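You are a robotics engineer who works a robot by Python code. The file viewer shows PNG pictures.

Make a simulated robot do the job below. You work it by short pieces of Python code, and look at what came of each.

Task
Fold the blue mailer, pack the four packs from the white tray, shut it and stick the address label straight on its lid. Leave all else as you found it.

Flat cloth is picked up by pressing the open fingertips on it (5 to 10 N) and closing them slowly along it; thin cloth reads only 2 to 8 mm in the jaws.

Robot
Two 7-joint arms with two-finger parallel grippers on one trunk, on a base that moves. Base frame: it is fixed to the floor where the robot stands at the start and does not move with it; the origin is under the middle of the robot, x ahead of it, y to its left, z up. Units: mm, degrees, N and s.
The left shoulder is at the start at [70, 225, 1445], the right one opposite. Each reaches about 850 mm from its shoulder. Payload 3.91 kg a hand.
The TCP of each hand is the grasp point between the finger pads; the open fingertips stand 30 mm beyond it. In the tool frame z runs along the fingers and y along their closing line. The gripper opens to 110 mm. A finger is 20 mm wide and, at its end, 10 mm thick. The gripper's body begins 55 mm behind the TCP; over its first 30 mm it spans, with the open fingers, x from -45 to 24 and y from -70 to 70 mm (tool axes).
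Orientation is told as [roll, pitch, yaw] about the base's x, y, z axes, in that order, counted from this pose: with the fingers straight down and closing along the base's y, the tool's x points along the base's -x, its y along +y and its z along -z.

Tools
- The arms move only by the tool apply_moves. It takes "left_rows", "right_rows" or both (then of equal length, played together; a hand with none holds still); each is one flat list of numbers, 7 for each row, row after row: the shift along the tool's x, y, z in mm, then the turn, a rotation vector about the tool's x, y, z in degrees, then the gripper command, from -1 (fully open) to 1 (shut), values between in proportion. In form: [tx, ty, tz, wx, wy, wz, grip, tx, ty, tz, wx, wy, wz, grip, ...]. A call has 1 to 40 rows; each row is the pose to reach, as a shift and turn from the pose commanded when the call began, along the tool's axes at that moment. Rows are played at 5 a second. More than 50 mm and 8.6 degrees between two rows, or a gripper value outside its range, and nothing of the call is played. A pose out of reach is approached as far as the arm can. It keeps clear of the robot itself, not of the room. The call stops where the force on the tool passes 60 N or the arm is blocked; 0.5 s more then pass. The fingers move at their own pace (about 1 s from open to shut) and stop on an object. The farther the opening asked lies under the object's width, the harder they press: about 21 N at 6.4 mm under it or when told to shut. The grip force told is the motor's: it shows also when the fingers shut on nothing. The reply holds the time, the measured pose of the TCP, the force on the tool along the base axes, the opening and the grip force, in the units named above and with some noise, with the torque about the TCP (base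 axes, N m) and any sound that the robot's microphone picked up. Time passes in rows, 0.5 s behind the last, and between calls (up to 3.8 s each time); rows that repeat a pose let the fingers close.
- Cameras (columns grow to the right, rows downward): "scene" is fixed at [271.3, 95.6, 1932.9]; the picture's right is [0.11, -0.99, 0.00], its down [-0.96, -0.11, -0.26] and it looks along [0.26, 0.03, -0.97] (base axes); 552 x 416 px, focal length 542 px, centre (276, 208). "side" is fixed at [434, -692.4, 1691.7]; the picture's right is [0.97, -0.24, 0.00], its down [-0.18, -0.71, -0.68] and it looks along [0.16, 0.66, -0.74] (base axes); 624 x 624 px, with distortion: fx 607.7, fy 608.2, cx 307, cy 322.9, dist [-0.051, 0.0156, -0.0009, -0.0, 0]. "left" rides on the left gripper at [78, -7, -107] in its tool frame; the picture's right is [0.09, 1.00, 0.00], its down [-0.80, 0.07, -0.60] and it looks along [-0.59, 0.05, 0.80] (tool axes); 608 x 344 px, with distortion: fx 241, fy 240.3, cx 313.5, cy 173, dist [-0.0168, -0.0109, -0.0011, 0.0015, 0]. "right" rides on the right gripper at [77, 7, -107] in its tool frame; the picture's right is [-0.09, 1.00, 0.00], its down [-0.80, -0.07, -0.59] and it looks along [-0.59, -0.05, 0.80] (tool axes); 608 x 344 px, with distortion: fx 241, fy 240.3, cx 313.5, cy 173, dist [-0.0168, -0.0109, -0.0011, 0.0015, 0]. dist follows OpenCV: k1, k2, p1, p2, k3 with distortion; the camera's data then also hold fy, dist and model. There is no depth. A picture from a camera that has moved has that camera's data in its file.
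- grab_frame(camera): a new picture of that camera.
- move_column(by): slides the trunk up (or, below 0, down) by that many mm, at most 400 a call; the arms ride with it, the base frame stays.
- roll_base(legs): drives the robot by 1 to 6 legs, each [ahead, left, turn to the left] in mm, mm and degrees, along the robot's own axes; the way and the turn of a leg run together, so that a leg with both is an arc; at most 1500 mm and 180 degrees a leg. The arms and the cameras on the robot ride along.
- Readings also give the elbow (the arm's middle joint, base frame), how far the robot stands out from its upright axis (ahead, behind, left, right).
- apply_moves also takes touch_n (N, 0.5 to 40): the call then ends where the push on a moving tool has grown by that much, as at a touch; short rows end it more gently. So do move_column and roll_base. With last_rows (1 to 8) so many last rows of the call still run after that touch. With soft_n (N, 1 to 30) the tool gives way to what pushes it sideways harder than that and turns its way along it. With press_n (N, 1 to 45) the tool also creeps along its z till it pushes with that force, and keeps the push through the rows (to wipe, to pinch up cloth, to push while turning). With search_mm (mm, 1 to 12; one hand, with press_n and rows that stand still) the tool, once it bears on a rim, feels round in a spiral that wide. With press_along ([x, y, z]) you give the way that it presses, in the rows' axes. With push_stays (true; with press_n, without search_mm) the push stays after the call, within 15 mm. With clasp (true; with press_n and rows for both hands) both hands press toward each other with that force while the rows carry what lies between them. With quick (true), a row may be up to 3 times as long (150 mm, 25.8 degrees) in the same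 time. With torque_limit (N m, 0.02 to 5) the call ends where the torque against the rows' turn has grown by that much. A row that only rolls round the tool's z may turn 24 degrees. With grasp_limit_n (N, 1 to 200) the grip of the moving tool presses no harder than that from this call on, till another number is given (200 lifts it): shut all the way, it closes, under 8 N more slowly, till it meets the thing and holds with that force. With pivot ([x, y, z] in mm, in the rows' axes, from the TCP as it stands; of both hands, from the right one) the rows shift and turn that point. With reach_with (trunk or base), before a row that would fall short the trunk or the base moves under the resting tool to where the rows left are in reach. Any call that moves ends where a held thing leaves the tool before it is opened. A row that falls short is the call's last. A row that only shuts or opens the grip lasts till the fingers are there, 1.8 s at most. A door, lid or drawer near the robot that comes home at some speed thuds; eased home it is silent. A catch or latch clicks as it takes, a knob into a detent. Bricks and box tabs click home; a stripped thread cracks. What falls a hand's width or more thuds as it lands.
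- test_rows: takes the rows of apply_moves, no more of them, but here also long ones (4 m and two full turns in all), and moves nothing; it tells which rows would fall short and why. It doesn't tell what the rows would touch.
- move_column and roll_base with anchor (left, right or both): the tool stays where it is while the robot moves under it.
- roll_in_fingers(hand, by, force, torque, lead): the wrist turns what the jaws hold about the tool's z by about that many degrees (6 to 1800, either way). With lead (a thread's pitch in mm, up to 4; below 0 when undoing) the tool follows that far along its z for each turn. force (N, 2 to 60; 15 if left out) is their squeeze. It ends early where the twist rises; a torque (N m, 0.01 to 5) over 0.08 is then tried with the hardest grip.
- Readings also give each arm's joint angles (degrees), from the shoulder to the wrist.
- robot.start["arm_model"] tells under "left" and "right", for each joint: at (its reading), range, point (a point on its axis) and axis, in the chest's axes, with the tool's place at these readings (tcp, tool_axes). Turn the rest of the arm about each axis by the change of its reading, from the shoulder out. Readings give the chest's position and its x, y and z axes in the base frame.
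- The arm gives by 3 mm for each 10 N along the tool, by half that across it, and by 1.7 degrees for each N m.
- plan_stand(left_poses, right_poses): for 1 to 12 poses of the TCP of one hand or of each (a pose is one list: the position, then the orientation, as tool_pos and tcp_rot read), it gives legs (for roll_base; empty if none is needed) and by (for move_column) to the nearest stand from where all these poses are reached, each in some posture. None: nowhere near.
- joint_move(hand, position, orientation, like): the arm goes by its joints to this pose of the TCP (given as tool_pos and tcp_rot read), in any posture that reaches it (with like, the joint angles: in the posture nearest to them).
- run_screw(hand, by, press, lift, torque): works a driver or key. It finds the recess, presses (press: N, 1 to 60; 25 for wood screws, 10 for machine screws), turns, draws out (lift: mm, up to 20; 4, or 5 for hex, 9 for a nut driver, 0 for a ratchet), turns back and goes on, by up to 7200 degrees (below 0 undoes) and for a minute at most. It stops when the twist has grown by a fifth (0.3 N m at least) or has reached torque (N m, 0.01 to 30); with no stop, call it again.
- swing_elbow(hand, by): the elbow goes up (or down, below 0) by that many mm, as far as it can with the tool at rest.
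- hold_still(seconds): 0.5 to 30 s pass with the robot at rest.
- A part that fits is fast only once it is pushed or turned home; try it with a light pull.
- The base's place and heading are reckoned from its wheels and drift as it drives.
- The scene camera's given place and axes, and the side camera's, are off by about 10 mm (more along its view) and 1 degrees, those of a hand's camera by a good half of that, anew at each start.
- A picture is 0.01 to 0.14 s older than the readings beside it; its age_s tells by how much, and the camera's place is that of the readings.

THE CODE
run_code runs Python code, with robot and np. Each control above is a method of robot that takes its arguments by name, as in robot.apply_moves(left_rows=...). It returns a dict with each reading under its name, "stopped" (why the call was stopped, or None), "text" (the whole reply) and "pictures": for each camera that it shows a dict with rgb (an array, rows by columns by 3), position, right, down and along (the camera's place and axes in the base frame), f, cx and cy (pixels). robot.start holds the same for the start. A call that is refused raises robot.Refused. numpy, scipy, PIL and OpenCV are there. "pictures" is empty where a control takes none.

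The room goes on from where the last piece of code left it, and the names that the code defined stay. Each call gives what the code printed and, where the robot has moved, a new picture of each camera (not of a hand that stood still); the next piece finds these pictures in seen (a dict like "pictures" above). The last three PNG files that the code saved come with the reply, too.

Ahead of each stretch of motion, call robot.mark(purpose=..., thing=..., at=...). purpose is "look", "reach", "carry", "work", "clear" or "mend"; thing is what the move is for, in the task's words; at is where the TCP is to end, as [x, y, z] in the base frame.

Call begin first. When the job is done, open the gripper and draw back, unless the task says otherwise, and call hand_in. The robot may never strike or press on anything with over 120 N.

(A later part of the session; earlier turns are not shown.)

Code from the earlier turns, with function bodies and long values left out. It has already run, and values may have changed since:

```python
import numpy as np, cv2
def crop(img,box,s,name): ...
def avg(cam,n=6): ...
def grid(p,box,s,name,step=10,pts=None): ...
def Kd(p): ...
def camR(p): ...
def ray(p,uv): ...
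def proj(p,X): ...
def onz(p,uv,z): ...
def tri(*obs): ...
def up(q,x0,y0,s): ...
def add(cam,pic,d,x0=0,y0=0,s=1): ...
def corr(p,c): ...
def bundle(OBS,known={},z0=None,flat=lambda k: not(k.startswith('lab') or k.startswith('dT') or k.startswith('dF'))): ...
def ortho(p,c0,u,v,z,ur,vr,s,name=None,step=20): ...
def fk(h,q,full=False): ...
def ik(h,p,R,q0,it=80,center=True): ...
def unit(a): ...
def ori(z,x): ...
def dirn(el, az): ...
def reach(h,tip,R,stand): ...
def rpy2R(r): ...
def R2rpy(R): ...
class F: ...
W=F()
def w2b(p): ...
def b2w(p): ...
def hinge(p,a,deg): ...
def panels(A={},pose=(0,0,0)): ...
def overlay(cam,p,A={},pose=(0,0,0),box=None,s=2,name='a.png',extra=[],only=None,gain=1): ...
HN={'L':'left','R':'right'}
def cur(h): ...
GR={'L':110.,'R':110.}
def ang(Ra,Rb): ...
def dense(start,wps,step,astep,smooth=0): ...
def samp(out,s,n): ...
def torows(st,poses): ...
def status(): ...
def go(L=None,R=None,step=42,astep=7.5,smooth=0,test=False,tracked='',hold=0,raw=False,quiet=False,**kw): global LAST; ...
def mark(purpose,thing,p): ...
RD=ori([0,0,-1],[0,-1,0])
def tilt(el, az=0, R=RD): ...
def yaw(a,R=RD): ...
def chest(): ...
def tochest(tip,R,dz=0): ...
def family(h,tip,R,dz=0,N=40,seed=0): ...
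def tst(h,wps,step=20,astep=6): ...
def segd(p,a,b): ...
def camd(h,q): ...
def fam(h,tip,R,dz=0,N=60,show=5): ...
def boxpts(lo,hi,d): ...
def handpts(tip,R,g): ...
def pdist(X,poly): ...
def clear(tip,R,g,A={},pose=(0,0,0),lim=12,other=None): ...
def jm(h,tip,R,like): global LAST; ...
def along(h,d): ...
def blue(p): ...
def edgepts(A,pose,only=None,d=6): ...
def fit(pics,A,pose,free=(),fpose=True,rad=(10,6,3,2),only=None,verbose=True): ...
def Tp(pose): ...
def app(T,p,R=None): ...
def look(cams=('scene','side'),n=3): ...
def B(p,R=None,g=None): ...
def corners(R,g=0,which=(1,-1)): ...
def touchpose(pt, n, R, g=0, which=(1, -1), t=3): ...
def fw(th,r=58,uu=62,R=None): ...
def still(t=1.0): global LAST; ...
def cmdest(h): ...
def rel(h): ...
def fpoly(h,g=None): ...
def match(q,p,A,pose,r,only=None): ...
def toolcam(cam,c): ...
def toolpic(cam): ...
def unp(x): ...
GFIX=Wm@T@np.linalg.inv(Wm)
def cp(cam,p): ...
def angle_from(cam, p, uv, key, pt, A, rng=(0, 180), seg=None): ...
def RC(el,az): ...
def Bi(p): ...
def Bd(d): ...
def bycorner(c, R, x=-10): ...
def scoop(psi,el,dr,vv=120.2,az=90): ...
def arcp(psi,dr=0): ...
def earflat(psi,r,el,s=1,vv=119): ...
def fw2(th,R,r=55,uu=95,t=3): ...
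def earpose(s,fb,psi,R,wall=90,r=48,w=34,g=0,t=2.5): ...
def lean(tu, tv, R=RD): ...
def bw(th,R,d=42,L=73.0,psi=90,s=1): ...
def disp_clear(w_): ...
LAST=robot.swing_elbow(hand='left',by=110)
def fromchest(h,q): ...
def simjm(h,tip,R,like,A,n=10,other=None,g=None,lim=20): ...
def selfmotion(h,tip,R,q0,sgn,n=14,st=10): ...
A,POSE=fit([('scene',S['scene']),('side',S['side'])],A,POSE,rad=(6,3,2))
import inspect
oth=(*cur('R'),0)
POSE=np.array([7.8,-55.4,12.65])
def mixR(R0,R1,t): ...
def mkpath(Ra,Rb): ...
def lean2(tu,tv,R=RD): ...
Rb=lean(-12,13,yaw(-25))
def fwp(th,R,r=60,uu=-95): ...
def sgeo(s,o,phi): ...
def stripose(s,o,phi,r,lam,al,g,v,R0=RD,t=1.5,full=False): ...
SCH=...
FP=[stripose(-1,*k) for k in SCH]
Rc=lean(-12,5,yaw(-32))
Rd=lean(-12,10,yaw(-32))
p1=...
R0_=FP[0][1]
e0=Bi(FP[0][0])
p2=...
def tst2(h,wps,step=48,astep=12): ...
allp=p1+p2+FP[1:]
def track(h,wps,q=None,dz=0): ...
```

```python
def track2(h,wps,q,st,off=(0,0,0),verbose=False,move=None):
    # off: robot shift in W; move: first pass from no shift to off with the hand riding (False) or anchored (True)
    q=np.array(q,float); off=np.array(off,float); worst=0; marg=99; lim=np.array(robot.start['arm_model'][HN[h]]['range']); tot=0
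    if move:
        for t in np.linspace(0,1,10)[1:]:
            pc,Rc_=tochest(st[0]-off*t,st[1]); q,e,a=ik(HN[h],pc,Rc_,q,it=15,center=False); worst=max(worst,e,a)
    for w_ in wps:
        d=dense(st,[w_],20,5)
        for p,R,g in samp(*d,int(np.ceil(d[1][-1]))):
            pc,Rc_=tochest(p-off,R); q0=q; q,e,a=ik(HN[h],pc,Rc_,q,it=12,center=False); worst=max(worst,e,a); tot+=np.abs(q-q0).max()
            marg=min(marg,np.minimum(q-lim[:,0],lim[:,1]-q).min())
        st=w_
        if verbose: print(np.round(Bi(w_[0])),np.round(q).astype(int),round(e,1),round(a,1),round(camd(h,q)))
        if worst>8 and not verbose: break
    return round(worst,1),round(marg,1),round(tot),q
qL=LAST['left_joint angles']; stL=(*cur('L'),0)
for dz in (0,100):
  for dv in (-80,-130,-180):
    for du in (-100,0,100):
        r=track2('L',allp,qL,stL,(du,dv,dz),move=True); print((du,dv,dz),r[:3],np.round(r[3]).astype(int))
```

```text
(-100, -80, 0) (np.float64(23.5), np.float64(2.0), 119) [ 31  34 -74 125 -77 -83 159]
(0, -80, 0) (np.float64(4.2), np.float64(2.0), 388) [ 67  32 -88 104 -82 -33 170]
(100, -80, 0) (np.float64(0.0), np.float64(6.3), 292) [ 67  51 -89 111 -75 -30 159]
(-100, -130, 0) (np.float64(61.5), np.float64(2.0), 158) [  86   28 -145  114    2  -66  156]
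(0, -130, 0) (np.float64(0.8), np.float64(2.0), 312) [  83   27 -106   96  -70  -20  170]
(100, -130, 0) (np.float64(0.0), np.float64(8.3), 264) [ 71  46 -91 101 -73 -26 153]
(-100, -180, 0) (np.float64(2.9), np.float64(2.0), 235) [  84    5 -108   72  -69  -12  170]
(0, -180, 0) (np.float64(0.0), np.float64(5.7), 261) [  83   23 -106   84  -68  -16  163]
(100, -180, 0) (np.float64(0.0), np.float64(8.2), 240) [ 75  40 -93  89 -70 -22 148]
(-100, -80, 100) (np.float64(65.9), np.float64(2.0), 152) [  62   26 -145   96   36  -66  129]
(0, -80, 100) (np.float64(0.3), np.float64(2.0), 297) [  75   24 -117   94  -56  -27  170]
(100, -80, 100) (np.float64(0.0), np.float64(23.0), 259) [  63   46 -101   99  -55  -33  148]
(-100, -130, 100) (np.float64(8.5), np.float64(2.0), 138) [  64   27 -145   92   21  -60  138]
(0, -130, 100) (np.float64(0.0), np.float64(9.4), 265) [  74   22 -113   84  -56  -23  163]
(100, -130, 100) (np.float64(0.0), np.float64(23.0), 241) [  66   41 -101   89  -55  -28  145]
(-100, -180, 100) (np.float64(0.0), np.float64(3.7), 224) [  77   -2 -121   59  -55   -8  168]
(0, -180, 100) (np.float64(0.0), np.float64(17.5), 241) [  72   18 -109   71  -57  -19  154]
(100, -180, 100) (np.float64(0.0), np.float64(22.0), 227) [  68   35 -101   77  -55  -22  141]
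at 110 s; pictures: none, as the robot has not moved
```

```python
qR=LAST['right_joint angles']; stR=(*cur('R'),0)
for off in ((0,0,120),(0,0,160),(0,0,200),(0,-50,150),(0,-50,200),(0,-150,0),(0,-170,0),(30,-160,0),(0,-200,0)):
    r=track2('L',allp,qL,stL,off,move=True); r2=track2('R',[],qR,stR,off,move=True); print(off,r[:3],np.round(r[3]).astype(int),'R',r2[0],np.round(r2[3]).astype(int))
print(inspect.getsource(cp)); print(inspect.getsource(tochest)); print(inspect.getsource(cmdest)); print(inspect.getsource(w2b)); print(type(W),W.__dict__ if hasattr(W,'__dict__') else W)
```

```text
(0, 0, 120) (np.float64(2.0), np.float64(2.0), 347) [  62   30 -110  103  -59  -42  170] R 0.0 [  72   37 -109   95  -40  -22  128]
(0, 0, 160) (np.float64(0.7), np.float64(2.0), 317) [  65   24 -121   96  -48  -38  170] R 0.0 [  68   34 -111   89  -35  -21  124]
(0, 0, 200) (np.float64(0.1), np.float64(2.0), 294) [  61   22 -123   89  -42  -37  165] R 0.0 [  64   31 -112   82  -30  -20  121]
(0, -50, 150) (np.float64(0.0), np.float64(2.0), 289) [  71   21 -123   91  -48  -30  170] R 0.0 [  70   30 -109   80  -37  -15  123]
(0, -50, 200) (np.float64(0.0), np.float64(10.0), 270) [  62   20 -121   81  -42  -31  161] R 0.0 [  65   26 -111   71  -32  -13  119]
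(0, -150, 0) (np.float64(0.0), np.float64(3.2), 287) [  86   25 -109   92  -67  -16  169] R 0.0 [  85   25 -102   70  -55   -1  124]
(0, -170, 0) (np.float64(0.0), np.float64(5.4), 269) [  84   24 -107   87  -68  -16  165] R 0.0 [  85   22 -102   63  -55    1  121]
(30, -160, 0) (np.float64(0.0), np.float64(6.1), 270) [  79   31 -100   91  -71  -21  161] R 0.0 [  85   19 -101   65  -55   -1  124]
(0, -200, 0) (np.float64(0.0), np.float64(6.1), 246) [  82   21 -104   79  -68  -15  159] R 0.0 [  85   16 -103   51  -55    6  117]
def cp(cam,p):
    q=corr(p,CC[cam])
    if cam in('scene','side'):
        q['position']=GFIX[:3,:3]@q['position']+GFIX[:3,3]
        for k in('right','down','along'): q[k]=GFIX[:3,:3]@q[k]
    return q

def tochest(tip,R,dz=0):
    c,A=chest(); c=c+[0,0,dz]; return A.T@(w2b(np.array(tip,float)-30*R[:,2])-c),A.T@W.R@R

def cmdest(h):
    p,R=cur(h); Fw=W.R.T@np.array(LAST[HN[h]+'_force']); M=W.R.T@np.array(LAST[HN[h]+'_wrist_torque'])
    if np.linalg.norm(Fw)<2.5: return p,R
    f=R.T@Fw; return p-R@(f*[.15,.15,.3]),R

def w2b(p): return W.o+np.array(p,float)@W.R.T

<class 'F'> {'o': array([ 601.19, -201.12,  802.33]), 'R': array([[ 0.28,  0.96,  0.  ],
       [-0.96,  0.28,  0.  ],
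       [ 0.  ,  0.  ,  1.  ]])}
at 110 s; pictures: none, as the robot has not moved
```

```python
r=track2('L',allp,qL,stL,(0,0,195),verbose=True,move=True)
print(GFIX)
```

```text
[-72. -56.  42.] [  51   32 -109   96  -29  -42  119] 0.0 0.0 178
[-82. -58.  75.] [  53   36 -107  103  -34  -44  122] 0.0 0.0 179
[-88. -75.  98.] [  56   38 -104  106  -46  -36  123] 0.0 0.0 181
[ -96. -113.   90.] [  53   39 -107  110  -42  -41  123] 0.0 0.0 180
[ -98. -125.   70.] [  51   38 -109  108  -37  -42  119] 0.0 0.0 179
[ -98. -112.   54.] [  50   37 -113  105  -28  -45  114] 0.0 0.0 174
[ -98. -102.   59.] [  51   37 -112  106  -30  -45  114] 0.0 0.0 175
[-98. -91.  63.] [  52   38 -111  105  -31  -43  115] 0.0 0.0 176
[-112. -112.   52.] [  49   39 -116  107  -18  -50  111] 0.0 0.0 170
[-190. -125.   25.] [  45   35 -145  101   47  -59   97] 0.0 0.0 156
[-282.  -98.  -33.] [  28   31 -140   75   64  -60  113] 0.0 0.0 165
[-282.  -65.  -51.] [  28   32 -135   70   53  -56  119] 0.0 0.0 171
[-282.  -53.  -43.] [  33   34 -143   72   55  -46  114] 0.0 0.0 174
[-283.  -53.  -18.] [  36   37 -145   78   59  -45  112] 0.0 0.0 174
[-278.  -52.    7.] [  39   42 -145   85   61  -41  110] 0.1 0.0 175
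[-256.  -51.   44.] [  44   47 -145   95   61  -37  108] 0.1 0.0 175
[-227.  -50.   78.] [  51   52 -145  104   54  -31  111] 0.1 0.0 178
[-194.  -49.  100.] [  59   56 -145  110   41  -27  117] 0.0 0.0 180
[-154.  -48.  108.] [  63   53 -142  112   30  -26  125] 0.0 0.0 182
[-115.  -47.  100.] [  64   48 -139  109   21  -27  132] 0.0 0.0 183
[-97. -46.  88.] [  66   42 -135  108    8  -31  140] 0.0 0.0 185
[-92. -45.  75.] [  67   38 -131  105   -6  -35  148] 0.0 0.0 186
[-91. -45.  65.] [  66   36 -130  103  -10  -34  150] 0.0 0.0 186
[-93. -45.  55.] [  65   33 -128  101  -17  -35  154] 0.0 0.0 187
[-95. -45.  46.] [  65   29 -126   98  -26  -35  158] 0.0 0.0 187
[-99. -45.  37.] [  64   26 -125   95  -32  -36  161] 0.0 0.0 188
[-105.  -45.   29.] [  62   24 -123   92  -37  -37  164] 0.0 0.0 188
[-112.  -45.   25.] [  62   22 -123   90  -42  -38  166] 0.0 0.0 188
[-117.  -45.   23.] [  62   22 -123   90  -42  -38  166] 0.0 0.0 188
[[ 1.    0.01  0.    0.14]
 [-0.01  1.    0.    2.13]
 [ 0.    0.    1.   -1.63]
 [ 0.    0.    0.    1.  ]]
at 110 s; pictures: none, as the robot has not moved
```

```python
mark('reach','left side wall of the blue mailer (trunk up for reach, hands anchored)',cur('L')[0])
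LAST=robot.move_column(by=190,anchor='both'); status(); print(LAST['text'])
```

```text
L tip [ -42.3 -135.6   32.3] z [ 0.16  0.27 -0.95] x [-0.22 -0.93 -0.3 ] F [-0.8  0.9  1. ] M [0.02 0.   0.  ] open 0.0 gf 16.1 q [  50   31 -111   96  -27  -44  119]
R tip [85.4  8.2 72.3] z [-0.23  0.27 -0.94] x [ 0.17 -0.93 -0.31] F [ 2.2 -1.4 16.6] M [-0.05 -0.01  0.01] open 0.0 gf 16.7 q [  65   32 -112   85  -31  -21  122]
t 113.1 stopped: None []
time: 113.1
left_tool_pos: [450.2, -195.5, 863.2]
left_tcp_rot: [-5.4, -17.2, 3.0]
left_force: [0.6, 1.0, 1.0]
left_wrist_torque: [0.01, -0.02, 0.0]
left_opening: 0.0
left_grip_force: 16.1
left_joint angles: [50.0, 30.9, -110.6, 96.3, -26.9, -43.9, 118.8]
left_elbow: [300.5, 86.1, 1255.9]
right_tool_pos: [626.8, -289.8, 902.7]
right_tcp_rot: [10.2, -18.1, 26.4]
right_force: [-0.7, -2.5, 16.6]
right_still pressing with: 16
right_wrist_torque: [-0.02, 0.05, 0.01]
right_opening: 0.0
right_grip_force: 16.7
right_joint angles: [65.3, 31.8, -111.9, 85.0, -31.2, -20.7, 122.4]
right_elbow: [541.7, -604.6, 1318.9]
trunk travel left (down, up): [-930.0, 10.0]
robot x, y, heading: [147.4, -335.3, 16.1]
stands out: [507.0, 265.0, 438.0, 446.0]
chest position: [146.2, -337.3, 1435.1]
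chest axes: [[0.9593, 0.2825, -0.002], [-0.2825, 0.9593, 0.0], [0.0019, 0.0005, 1.0]]
at 113 s; pictures: scene, side
```

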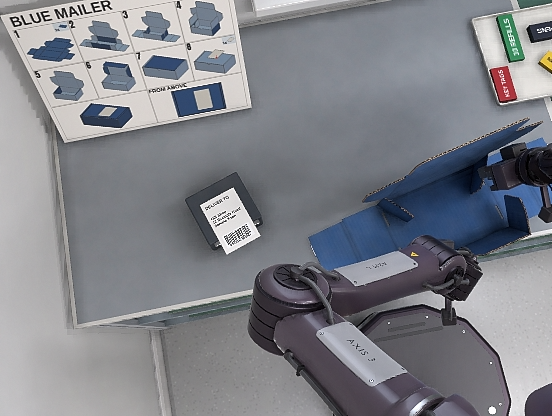

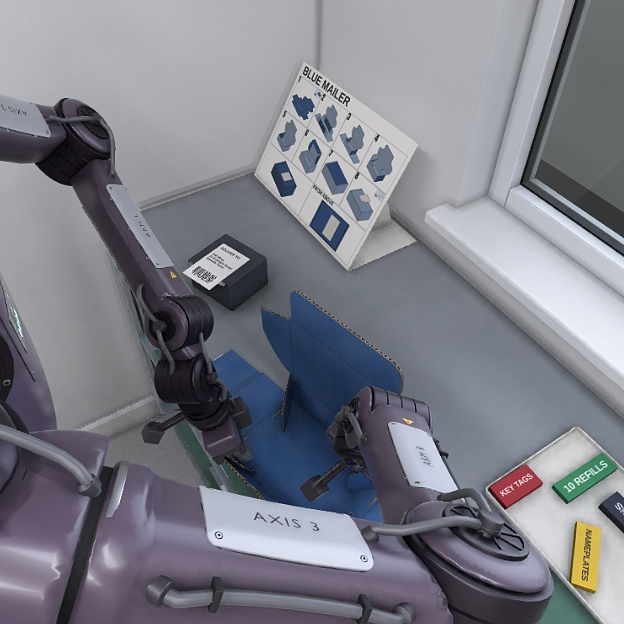

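```python
PS=look(('scene','side','left'))
A2,P2=fit([('scene',PS['scene']),('side',PS['side']),('left',PS['left'])],{**A,'efL':172},POSE,free=('f','b'),rad=(6,4,3,2))
A3,P3=fit([('scene',PS['scene']),('side',PS['side'])],{**A,'efL':172},POSE,free=('f','b'),rad=(6,4,3,2))
POSE=(np.array(P2)+np.array(P3))/2
FP=[stripose(-1,*k) for k in SCH]
Rc=lean(-12,8,yaw(-22)); Rd=lean(-10,10,yaw(-15))
p1=[B((-72,-56,42),Rb,0),B((-82,-58,75),Rb,0),B((-88,-75,98),Rc,0),B((-94,-114,90),Rc,0),B((-95,-127,70),Rd,0),fwp(72,Rd,62,-95),fwp(82,Rd,62,-95),fwp(92,Rd,62,-95)]
e0=Bi(FP[0][0]); R0_=FP[0][1]
p2=[B((-112,-112,52),lean(-12,14,yaw(-14)),0),B((-190,-125,25),lean2(-12,32,yaw(-6)),40),B(e0+[0,-45,10],R0_,70),B(e0+[0,-12,-8],R0_,70),FP[0]]
print(tst2('L',p1+p2+FP[1:]))
for p in p1+p2: print(np.round(Bi(p[0])),clear(*p,A,POSE,other=oth))
```

```text
pose [  8.8  -55.05  12.58] {'f': 67.7, 'b': 92.5} n [353, 269, 257] med 0.97
pose [  8.59 -52.49  12.72] {'f': 68.1, 'b': 93.1} n [343, 253] med 0.59
every row is in reach
[-72. -56.  42.] {'hands': 87.0}
[-82. -58.  75.] {'hands': 95.0}
[-88. -75.  98.] {'hands': 102.0}
[ -94. -114.   90.] {'hands': 128.0}
[ -95. -127.   70.] {'fp-f': 11.4, 'hands': 127.0}
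[ -95. -110.   54.] {'fp-f': 0.0, 'fp-efL': 6.8, 'fm-f': 0.4, 'hands': 121.0}
[ -95. -101.   59.] {'fp-f': 0.0, 'fp-efL': 7.5, 'fm-f': 0.0, 'hands': 118.0}
[-95. -90.  62.] {'fp-f': 0.1, 'fp-efL': 7.6, 'fm-f': 0.1, 'hands': 116.0}
[-112. -112.   52.] {'fp-f': 2.5, 'fp-efL': 2.6, 'fm-f': 3.7, 'fm-efL': 6.2, 'hands': 143.0}
[-190. -125.   25.] {'hands': 228.0}
[-282.  -98.  -33.] {'hands': 298.0}
[-282.  -65.  -51.] {'fm-iL': 6.9, 'hands': 292.0}
[-282.  -53.  -43.] {'fm-iL': 0.3, 'hands': 297.0}
at 113 s; pictures: scene, side
```

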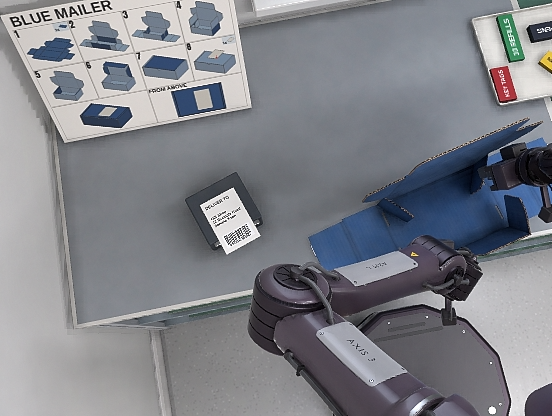

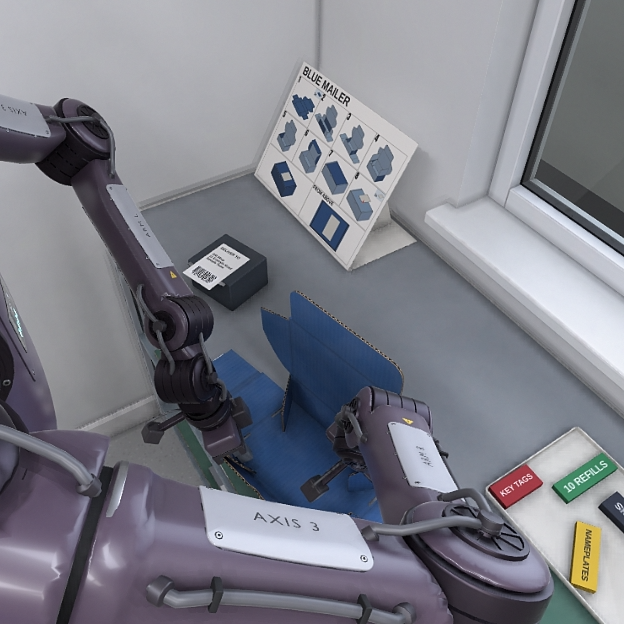

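```python
mark('work','front wall of the blue mailer',p1[-1][0])
go(L=p1[:5],step=26,smooth=4)
if LAST['stopped'] is None: go(L=p1[5:],step=10,smooth=2,tracked='L')
```

```text
L tip [ -56.  -199.4   70.7] z [ 0.13  0.2  -0.97] x [-0.04 -0.98 -0.2 ] F [ 0.8 -0.9 -0.1] M [-0.    0.03  0.02] open 0.0 gf 15.9 q [  46   37 -105  110  -38  -52  135]
R tip [85.4  8.3 72.3] z [-0.23  0.27 -0.93] x [ 0.17 -0.93 -0.31] F [ 1.  -0.8 15.7] M [-0.03 -0.   -0.01] open 0.0 gf 16.2 q [  65   32 -112   85  -31  -21  122]
t 114.9 stopped: None ["left joints allow a turn about the tool's z of: [340.0, -190.0]"]
L tip [ -64.5 -161.4   63.8] z [ 0.13  0.2  -0.97] x [-0.05 -0.98 -0.2 ] F [ 0.9 -0.4 -0.1] M [-0.02  0.01 -0.04] open 0.0 gf 16.2 q [  48   37 -104  105  -39  -46  133]
R tip [85.3  8.2 72.3] z [-0.23  0.27 -0.94] x [ 0.17 -0.93 -0.31] F [ 1.1 -1.7 14.4] M [-0.03  0.02 -0.02] open 0.0 gf 15.7 q [  65   32 -112   85  -31  -21  122]
t 116.3 stopped: None ["left joints allow a turn about the tool's z of: [340.0, -180.0]"]
at 116 s; pictures: scene, left, side
```

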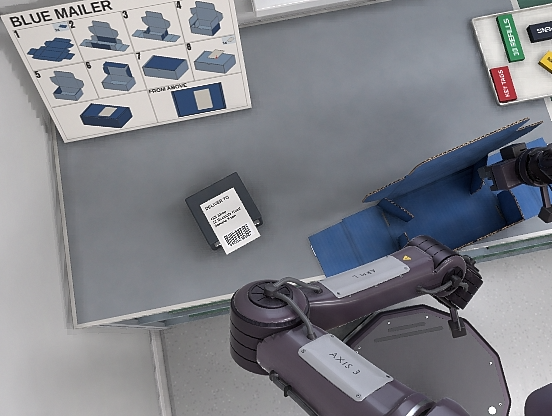

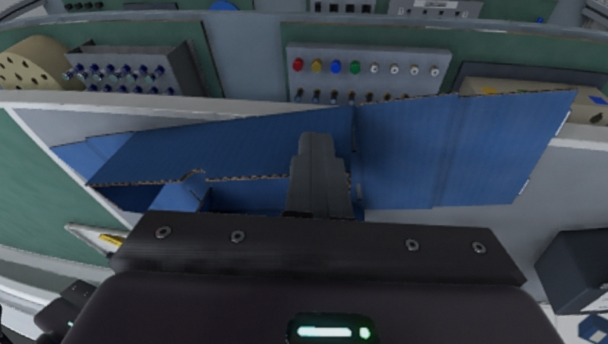

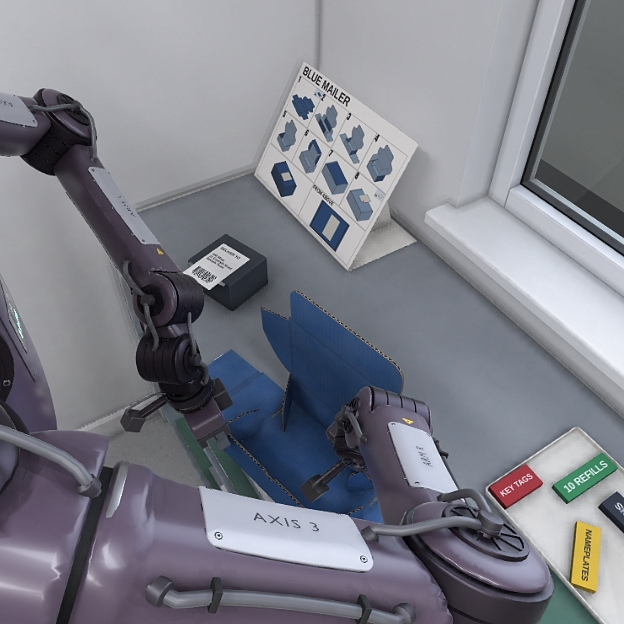

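```python
PS=look(('scene','side','left'))
A.update(f=88,efL=88)
A2,P2=fit([('scene',PS['scene']),('side',PS['side']),('left',PS['left'])],A,POSE,free=('f',),rad=(6,4,3,2))
overlay('left',PS['left'],A2,P2,box=(40,60,600,260),s=2.4,name='a.png',gain=1.5,extra=fpoly('L'))
overlay('side',PS['side'],A2,P2,box=(170,330,370,530),s=5,name='b.png',gain=1.5)
```

```text
pose [  8.94 -55.2   12.7 ] {'f': 94.2} n [422, 295, 323] med 1.1
at 116 s; pictures: a.png, b.png
```

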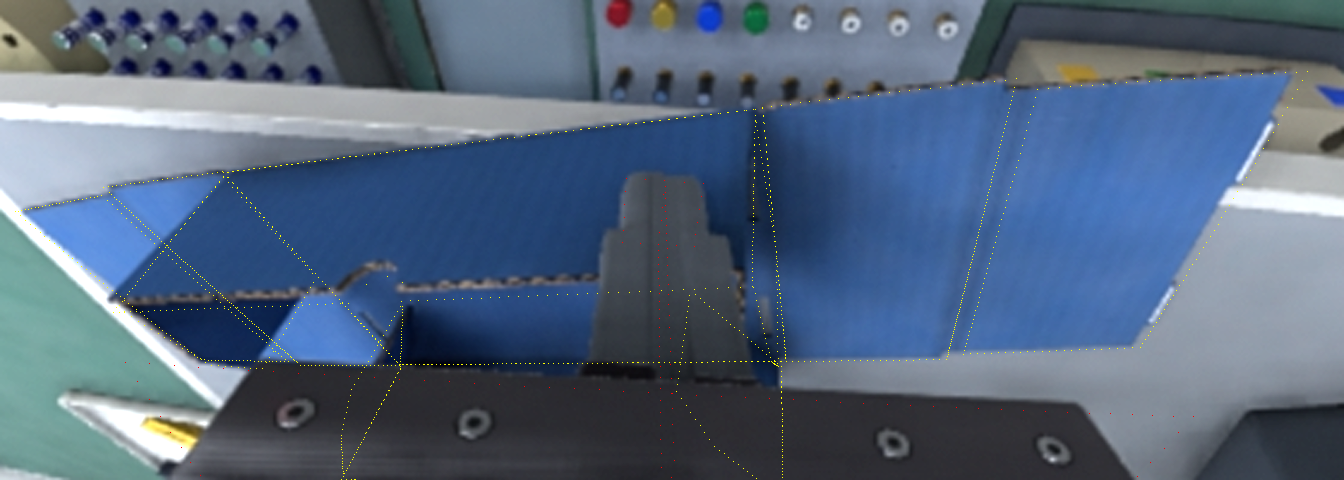

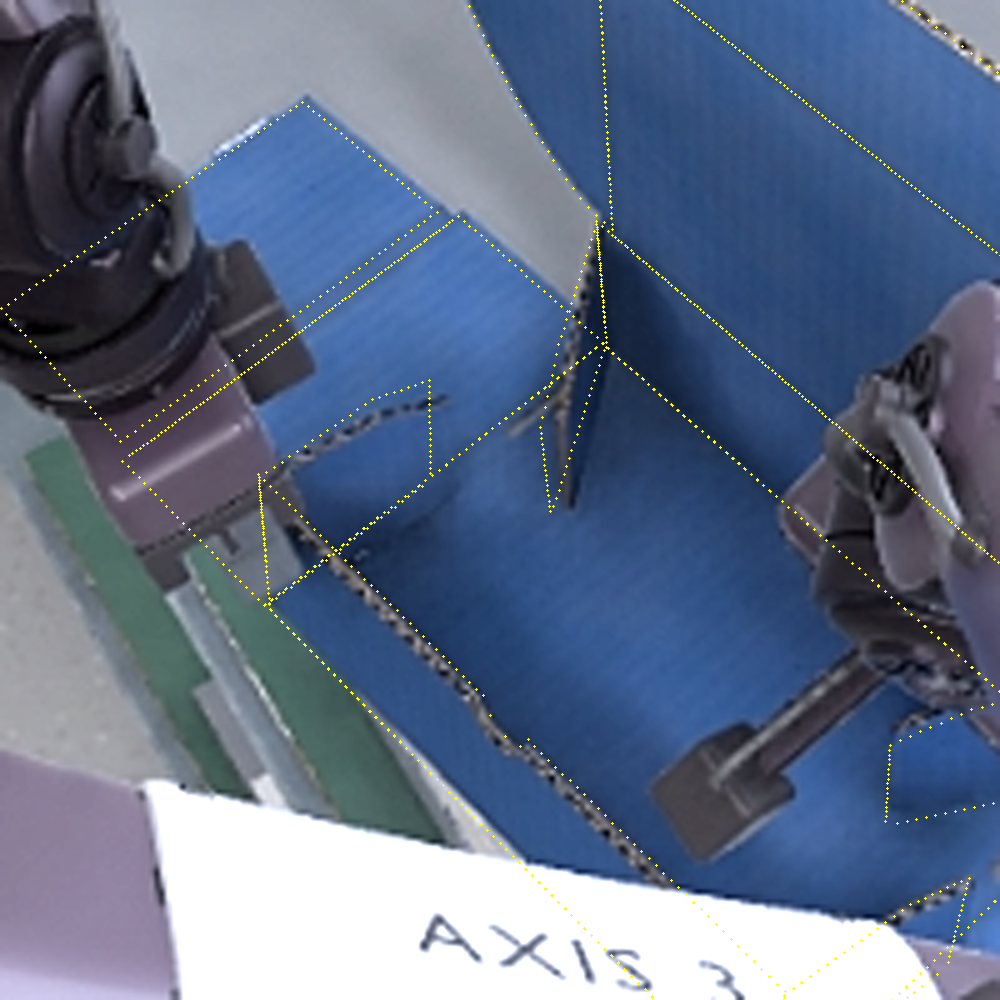

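```python
POSE=np.array([8.7,-54.5,12.7]); A.update(f=91)
print(angle_from('side',PS['side'],(259,409.5),'efL',(-191,-137),A,rng=(60,130)))
FP=[stripose(-1,*k) for k in SCH]; e0=Bi(FP[0][0]); R0_=FP[0][1]
p2=[B((-100,-110,60),lean(-11,12,yaw(-14)),0),B((-130,-128,48),lean(-12,18,yaw(-11)),10),B((-200,-128,18),lean2(-12,33,yaw(-5)),50),B(e0+[0,-45,4],R0_,70),B(e0+[0,-10,-9],R0_,70)]
ps=go(L=p2,step=32,smooth=5,test=True)
for p in ps['L']: print(np.round(Bi(p[0])),round(p[2]),clear(*p,{**A,'f':82},POSE,other=oth))
mark('reach','left side wall of the blue mailer',p2[-1][0])
go(L=p2,step=32,smooth=5)
```

```text
(np.float64(0.6839604074764398), np.float64(98.0))
rows 9 every row is in reach
[-106. -114.   58.] 2 {'hands': 136.0}
[-130. -127.   48.] 10 {'hands': 167.0}
[-158. -128.   36.] 26 {'hands': 197.0}
[-186. -128.   24.] 42 {'hands': 226.0}
[-212. -124.   10.] 53 {'hands': 247.0}
[-237. -115.   -7.] 59 {'hands': 264.0}
[-261. -106.  -24.] 65 {'hands': 283.0}
[-282.  -92.  -41.] 70 {'hands': 299.0}
[-282.  -63.  -52.] 70 {'fm-iL': 6.2, 'hands': 292.0}
L tip [-253.6 -179.9  -51.6] z [-0.18  0.71 -0.69] x [ 0.44 -0.57 -0.7 ] F [-0.8  0.2 -0.2] M [0.   0.04 0.  ] open 70.0 gf 0.1 q [  17   35 -116   70   58  -46  103]
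R tip [85.3  8.3 72.3] z [-0.23  0.27 -0.94] x [ 0.17 -0.93 -0.31] F [ 0.4  0.6 14. ] M [-0.02  0.02  0.01] open 0.0 gf 16.7 q [  65   32 -112   85  -31  -21  122]
t 118.7 stopped: None ["left joints allow a turn about the tool's z of: [300.0, -150.0]"]
at 119 s; pictures: scene, left, side
```

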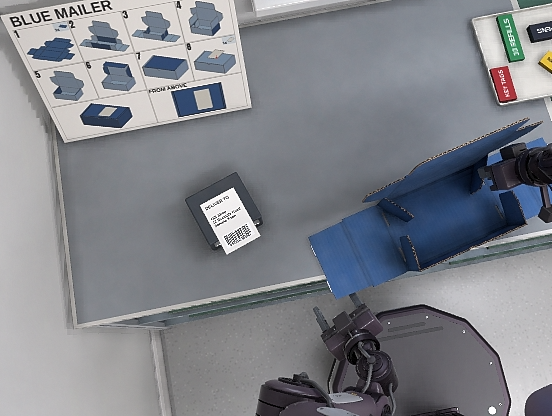

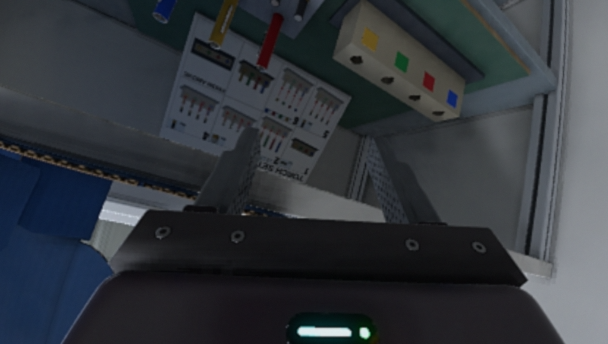

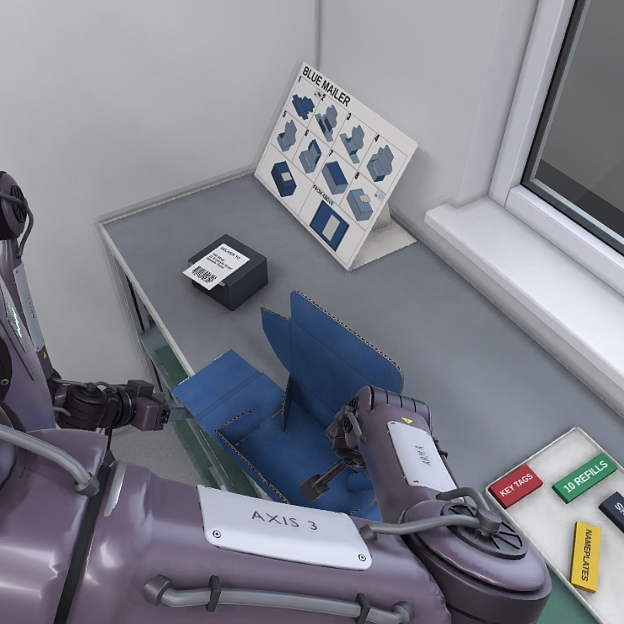

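```python
PS=look(('scene','side'),n=5)
A.update(f=82,efL=95,ebL=128)
A2,P2=fit([('scene',PS['scene']),('side',PS['side'])],A,POSE,free=('f','b'),rad=(4,3,2))
overlay('scene',PS['scene'],A2,P2,box=(290,110,552,340),s=4.5,name='a.png',gain=1.3,extra=fpoly('L'))
overlay('side',PS['side'],A2,P2,box=(140,330,370,530),s=5,name='b.png',gain=1.5,extra=fpoly('L'))
```

```text
pose [  8.3  -53.66  12.63] {'f': 85.1, 'b': 92.8} n [552, 343] med 0.64
at 119 s; pictures: a.png, b.png
```

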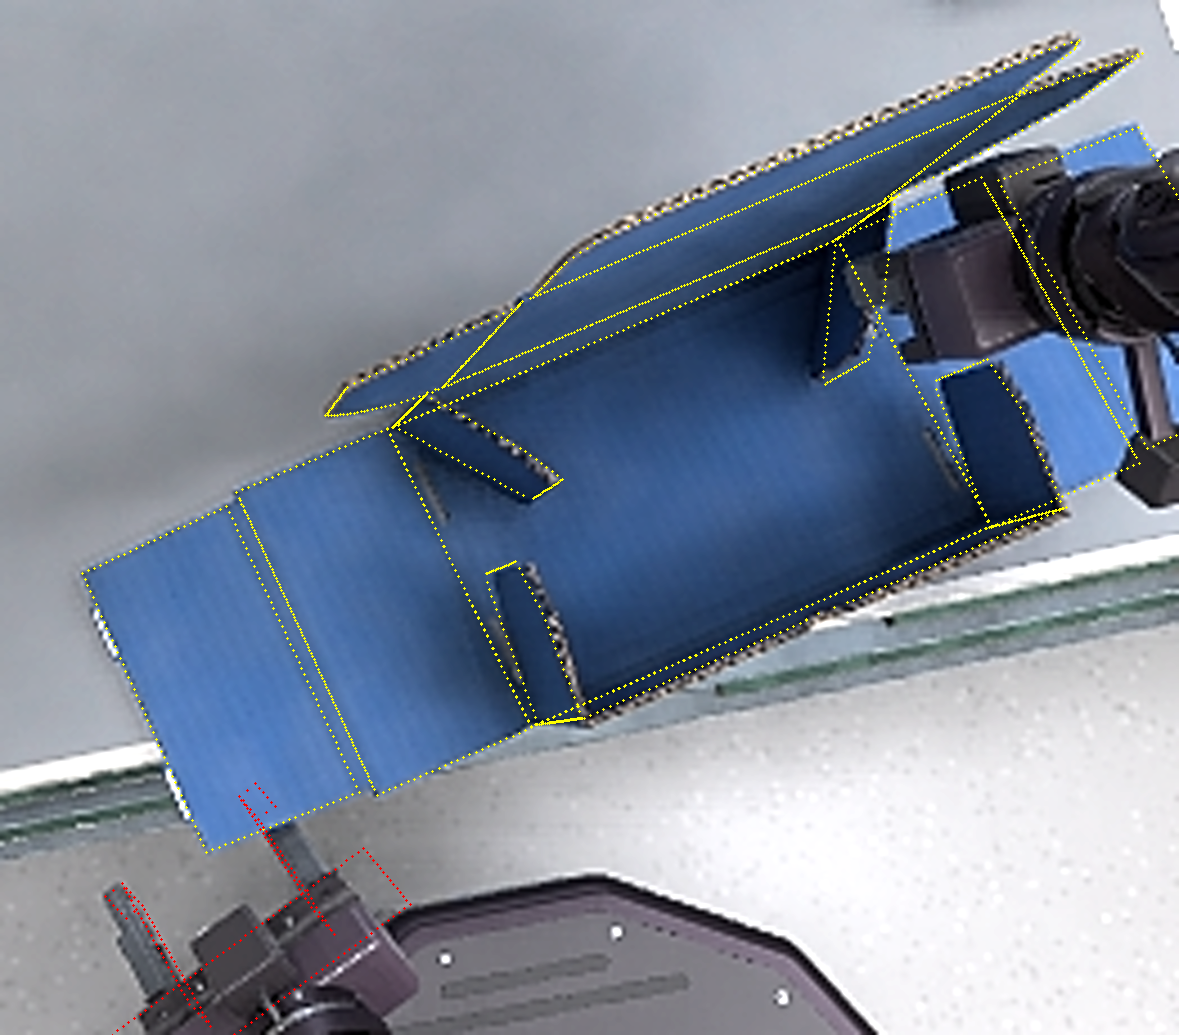

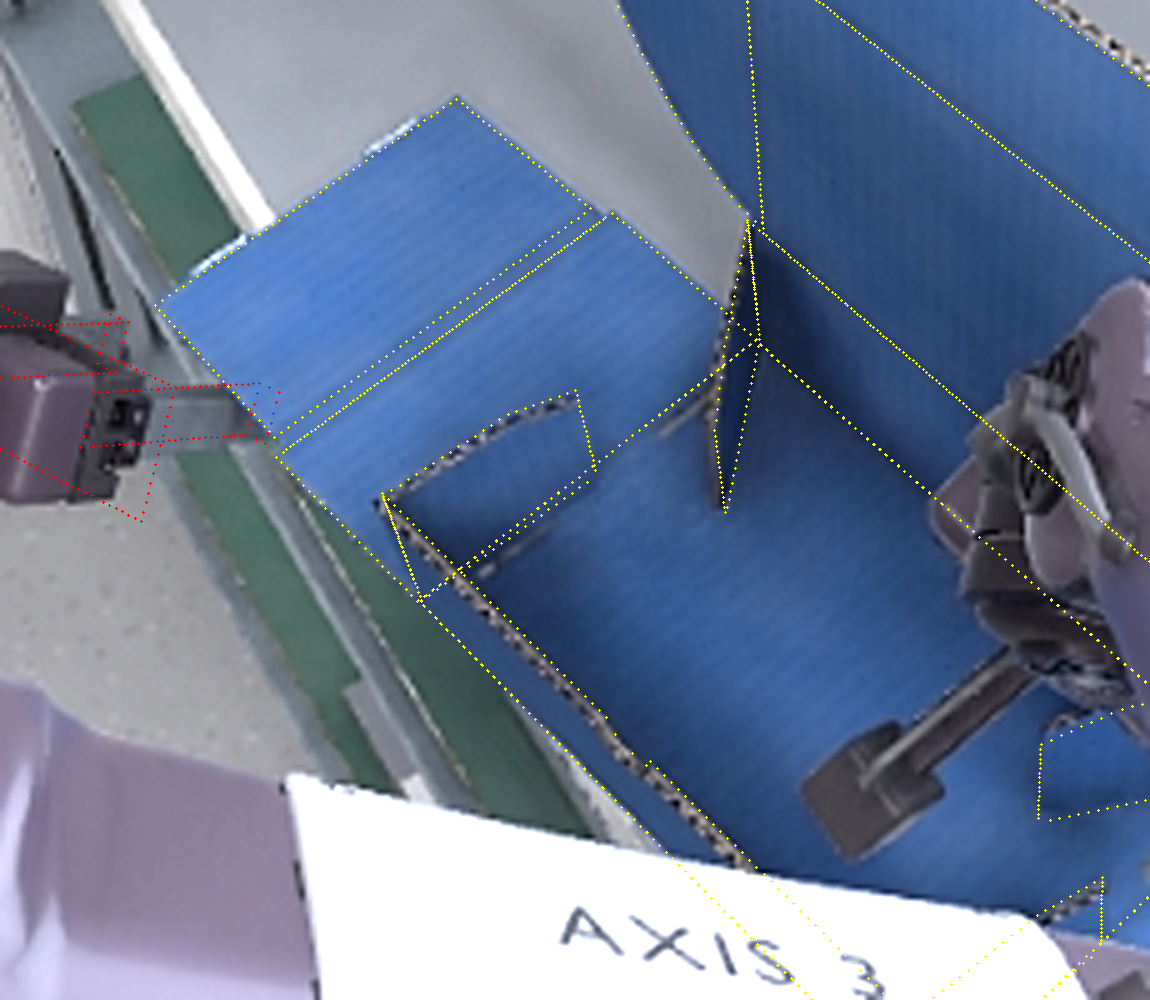

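```python
POSE=np.array([8.4,-54.2,12.65]); A.update(f=83,efL=98,ebL=127)
FP=[stripose(-1,*k) for k in SCH]
mark('work','left side wall of the blue mailer',FP[3][0])
go(L=[B(Bi(FP[0][0])+[0,0,-5],FP[0][1],70)]+FP[1:4],step=14,smooth=3,tracked='L')
```

```text
L tip [-231.4 -160.4   42.4] z [ 0.14  0.72 -0.67] x [ 0.43 -0.66 -0.62] F [ 0.4 -1.1 -1.3] M [ 0.01  0.04 -0.04] open 70.3 gf 0.1 q [  28   55 -122   97   56  -29   98]
R tip [85.8 10.8 73.7] z [-0.23  0.28 -0.93] x [ 0.17 -0.93 -0.32] F [ 0.5  1.2 17.3] M [ 0.06  0.07 -0.05] open 0.0 gf 16.7 q [  65   32 -112   85  -31  -21  122]
t 120.6 stopped: None ["left joints allow a turn about the tool's z of: [280.0, -80.0]"]
at 121 s; pictures: scene, left, side
```

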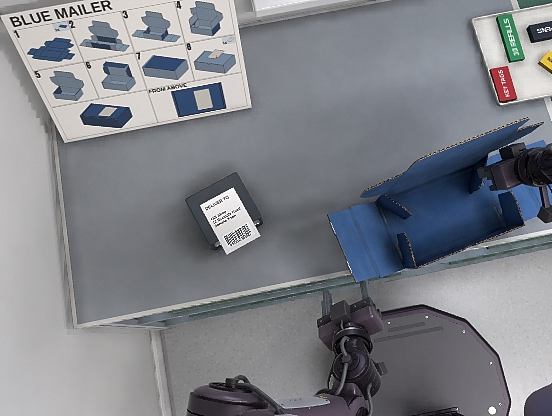

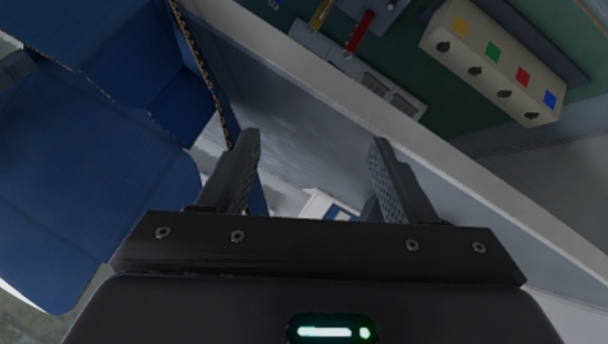

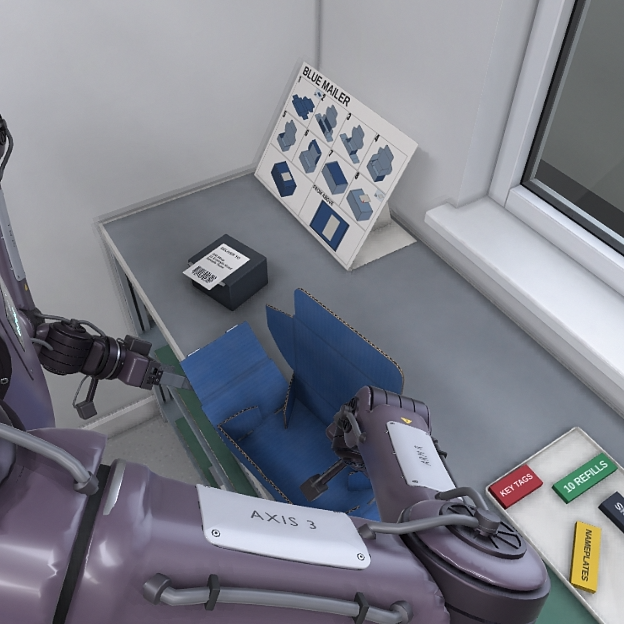

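```python
PS=look(('scene','side','right'),n=4)
A.update(oL=33,rL=10,iL=10)
A2,P2=fit([('scene',PS['scene']),('side',PS['side'])],A,POSE,free=('f','b','oL','iL'),rad=(8,6,4,3,2))
overlay('scene',PS['scene'],A2,P2,box=(290,110,552,340),s=4.5,name='a.png',gain=1.3,extra=fpoly('L'))
overlay('side',PS['side'],A2,P2,box=(140,280,420,530),s=4.2,name='b.png',gain=1.5,extra=fpoly('L'))
overlay('right',PS['right'],A2,P2,box=(150,0,608,240),s=2.5,name='c.png',gain=1.5)
```

```text
pose [  6.29 -50.07  10.73] {'f': 85.2, 'b': 92.8, 'oL': 39.6, 'iL': -7.9} n [551, 337] med 0.7
at 121 s; pictures: a.png, b.png, c.png
```

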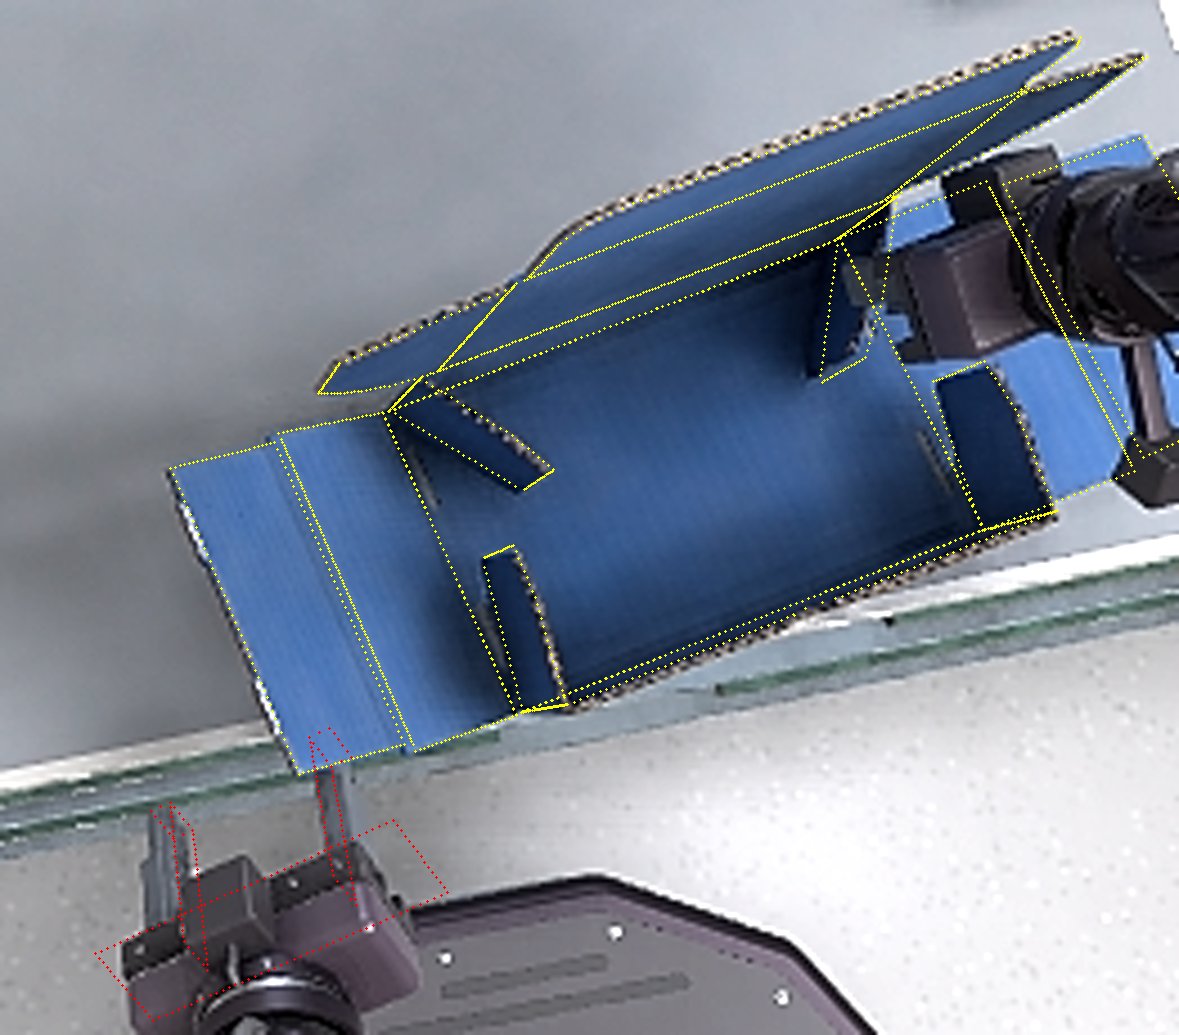

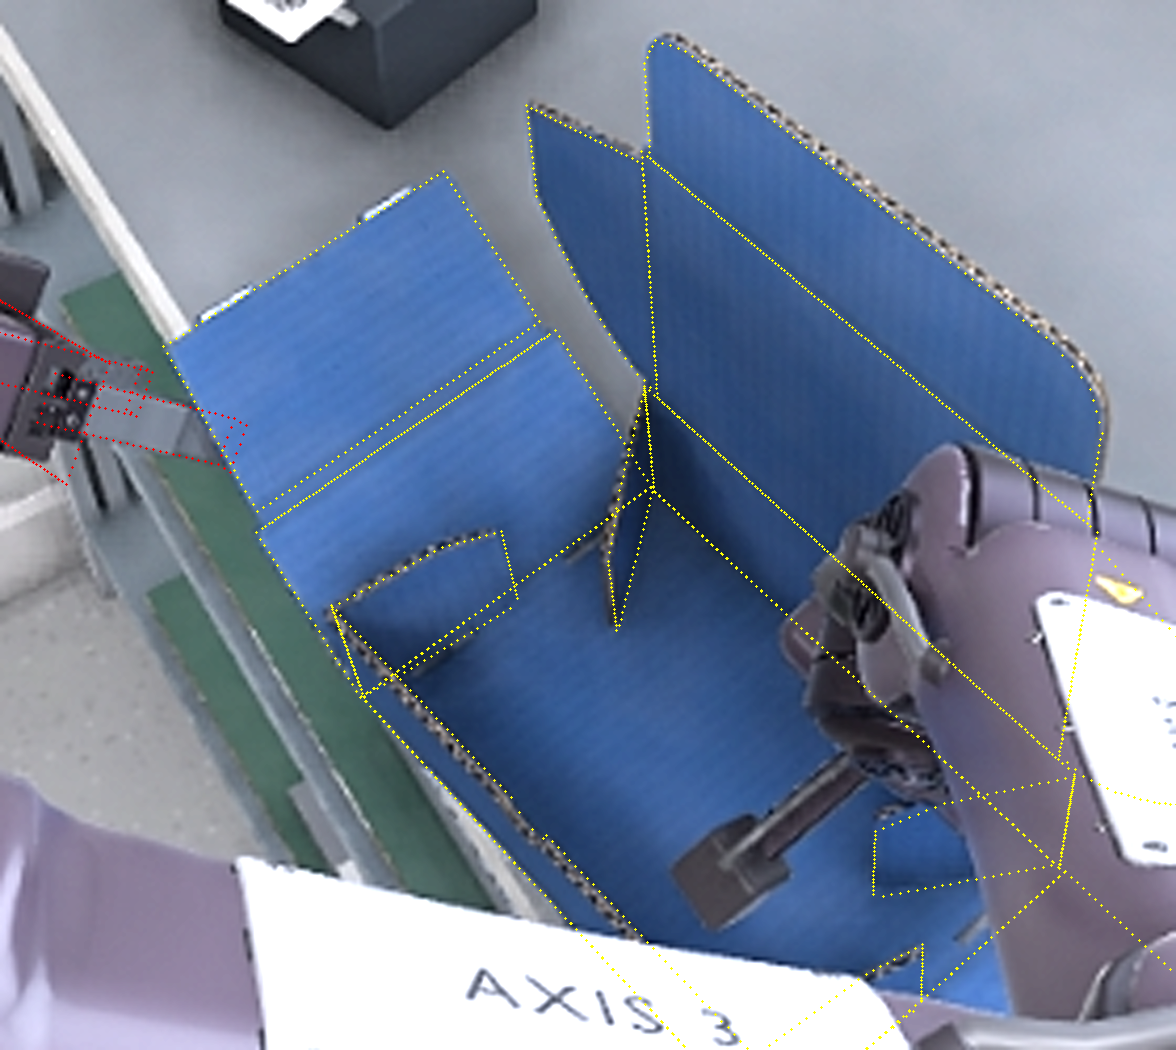

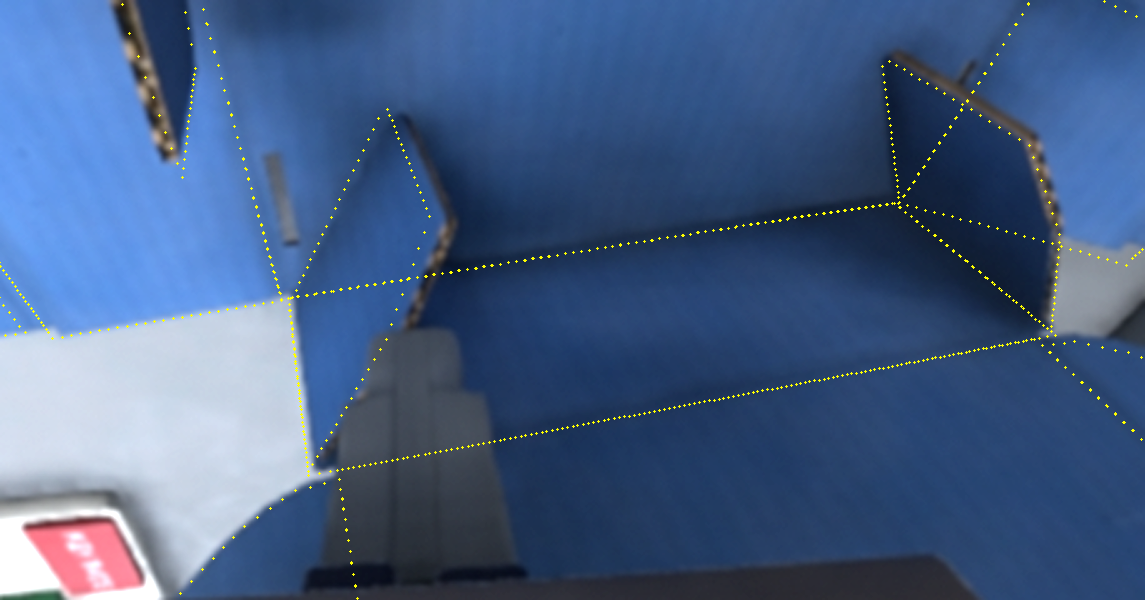

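```python
POSE=np.array(P2); A.update(oL=40,rL=1,iL=1)
def meanF(n=25):
    F={'L':[],'R':[]}; M={'L':[],'R':[]}
    for i in range(n):
        r=robot.grab_frame(camera='left')
        for h in 'LR':
            if HN[h]+'_force' in r: F[h].append(W.R.T@np.array(r[HN[h]+'_force'])); M[h].append(W.R.T@np.array(r[HN[h]+'_wrist_torque']))
    for h in 'LR':
        if F[h]: print(h,np.round(np.mean(F[h],0),2),'+-',np.round(np.std(F[h],0)/np.sqrt(n),2),np.round(np.mean(M[h],0),3))
    return r
r=meanF(); print(r.keys(), r['text'][:300])
```

```text
dict_keys(['stopped', 'text', 'taken', 'pictures']) taken
at 121 s; pictures: none, as the robot has not moved
```

```python
still(1.0); status(); print([k for k in LAST.keys()])
```

```text
{'L': array([-0.13, -0.87, -0.67]), 'R': array([ 0.21,  0.64, 16.4 ])} []
L tip [-231.6 -160.1   42.1] z [ 0.14  0.72 -0.67] x [ 0.44 -0.66 -0.61] F [-0.3 -1.5  0.1] M [ 0.    0.01 -0.02] open 70.3 gf 0.1 q [  28   55 -122   96   56  -29   98]
R tip [85.7 10.8 73.7] z [-0.23  0.28 -0.93] x [ 0.17 -0.93 -0.32] F [ 0.   0.1 15.5] M [0.04 0.03 0.02] open 0.0 gf 16.3 q [  65   32 -112   85  -31  -21  122]
t 121.6 stopped: None ['left_mean force: [-0.87, -0.11, -0.67]', 'right_mean force: [0.67, -0.03, 16.4]']
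['stopped', 'text', 'time', 'left_tool_pos', 'left_tcp_rot', 'left_force', 'left_mean force', 'left_wrist_torque', 'left_opening', 'left_grip_force', 'left_joint angles', 'left_elbow', 'right_tool_pos', 'right_tcp_rot', 'right_force', 'right_mean force', 'right_still pressing with', 'right_wrist_torque', 'right_opening', 'right_grip_force', 'right_joint angles', 'right_elbow', 'trunk travel left (down, up)', 'robot x, y, heading', 'stands out', 'chest position', 'chest axes', 'pictures']
at 122 s; pictures: scene, side
```

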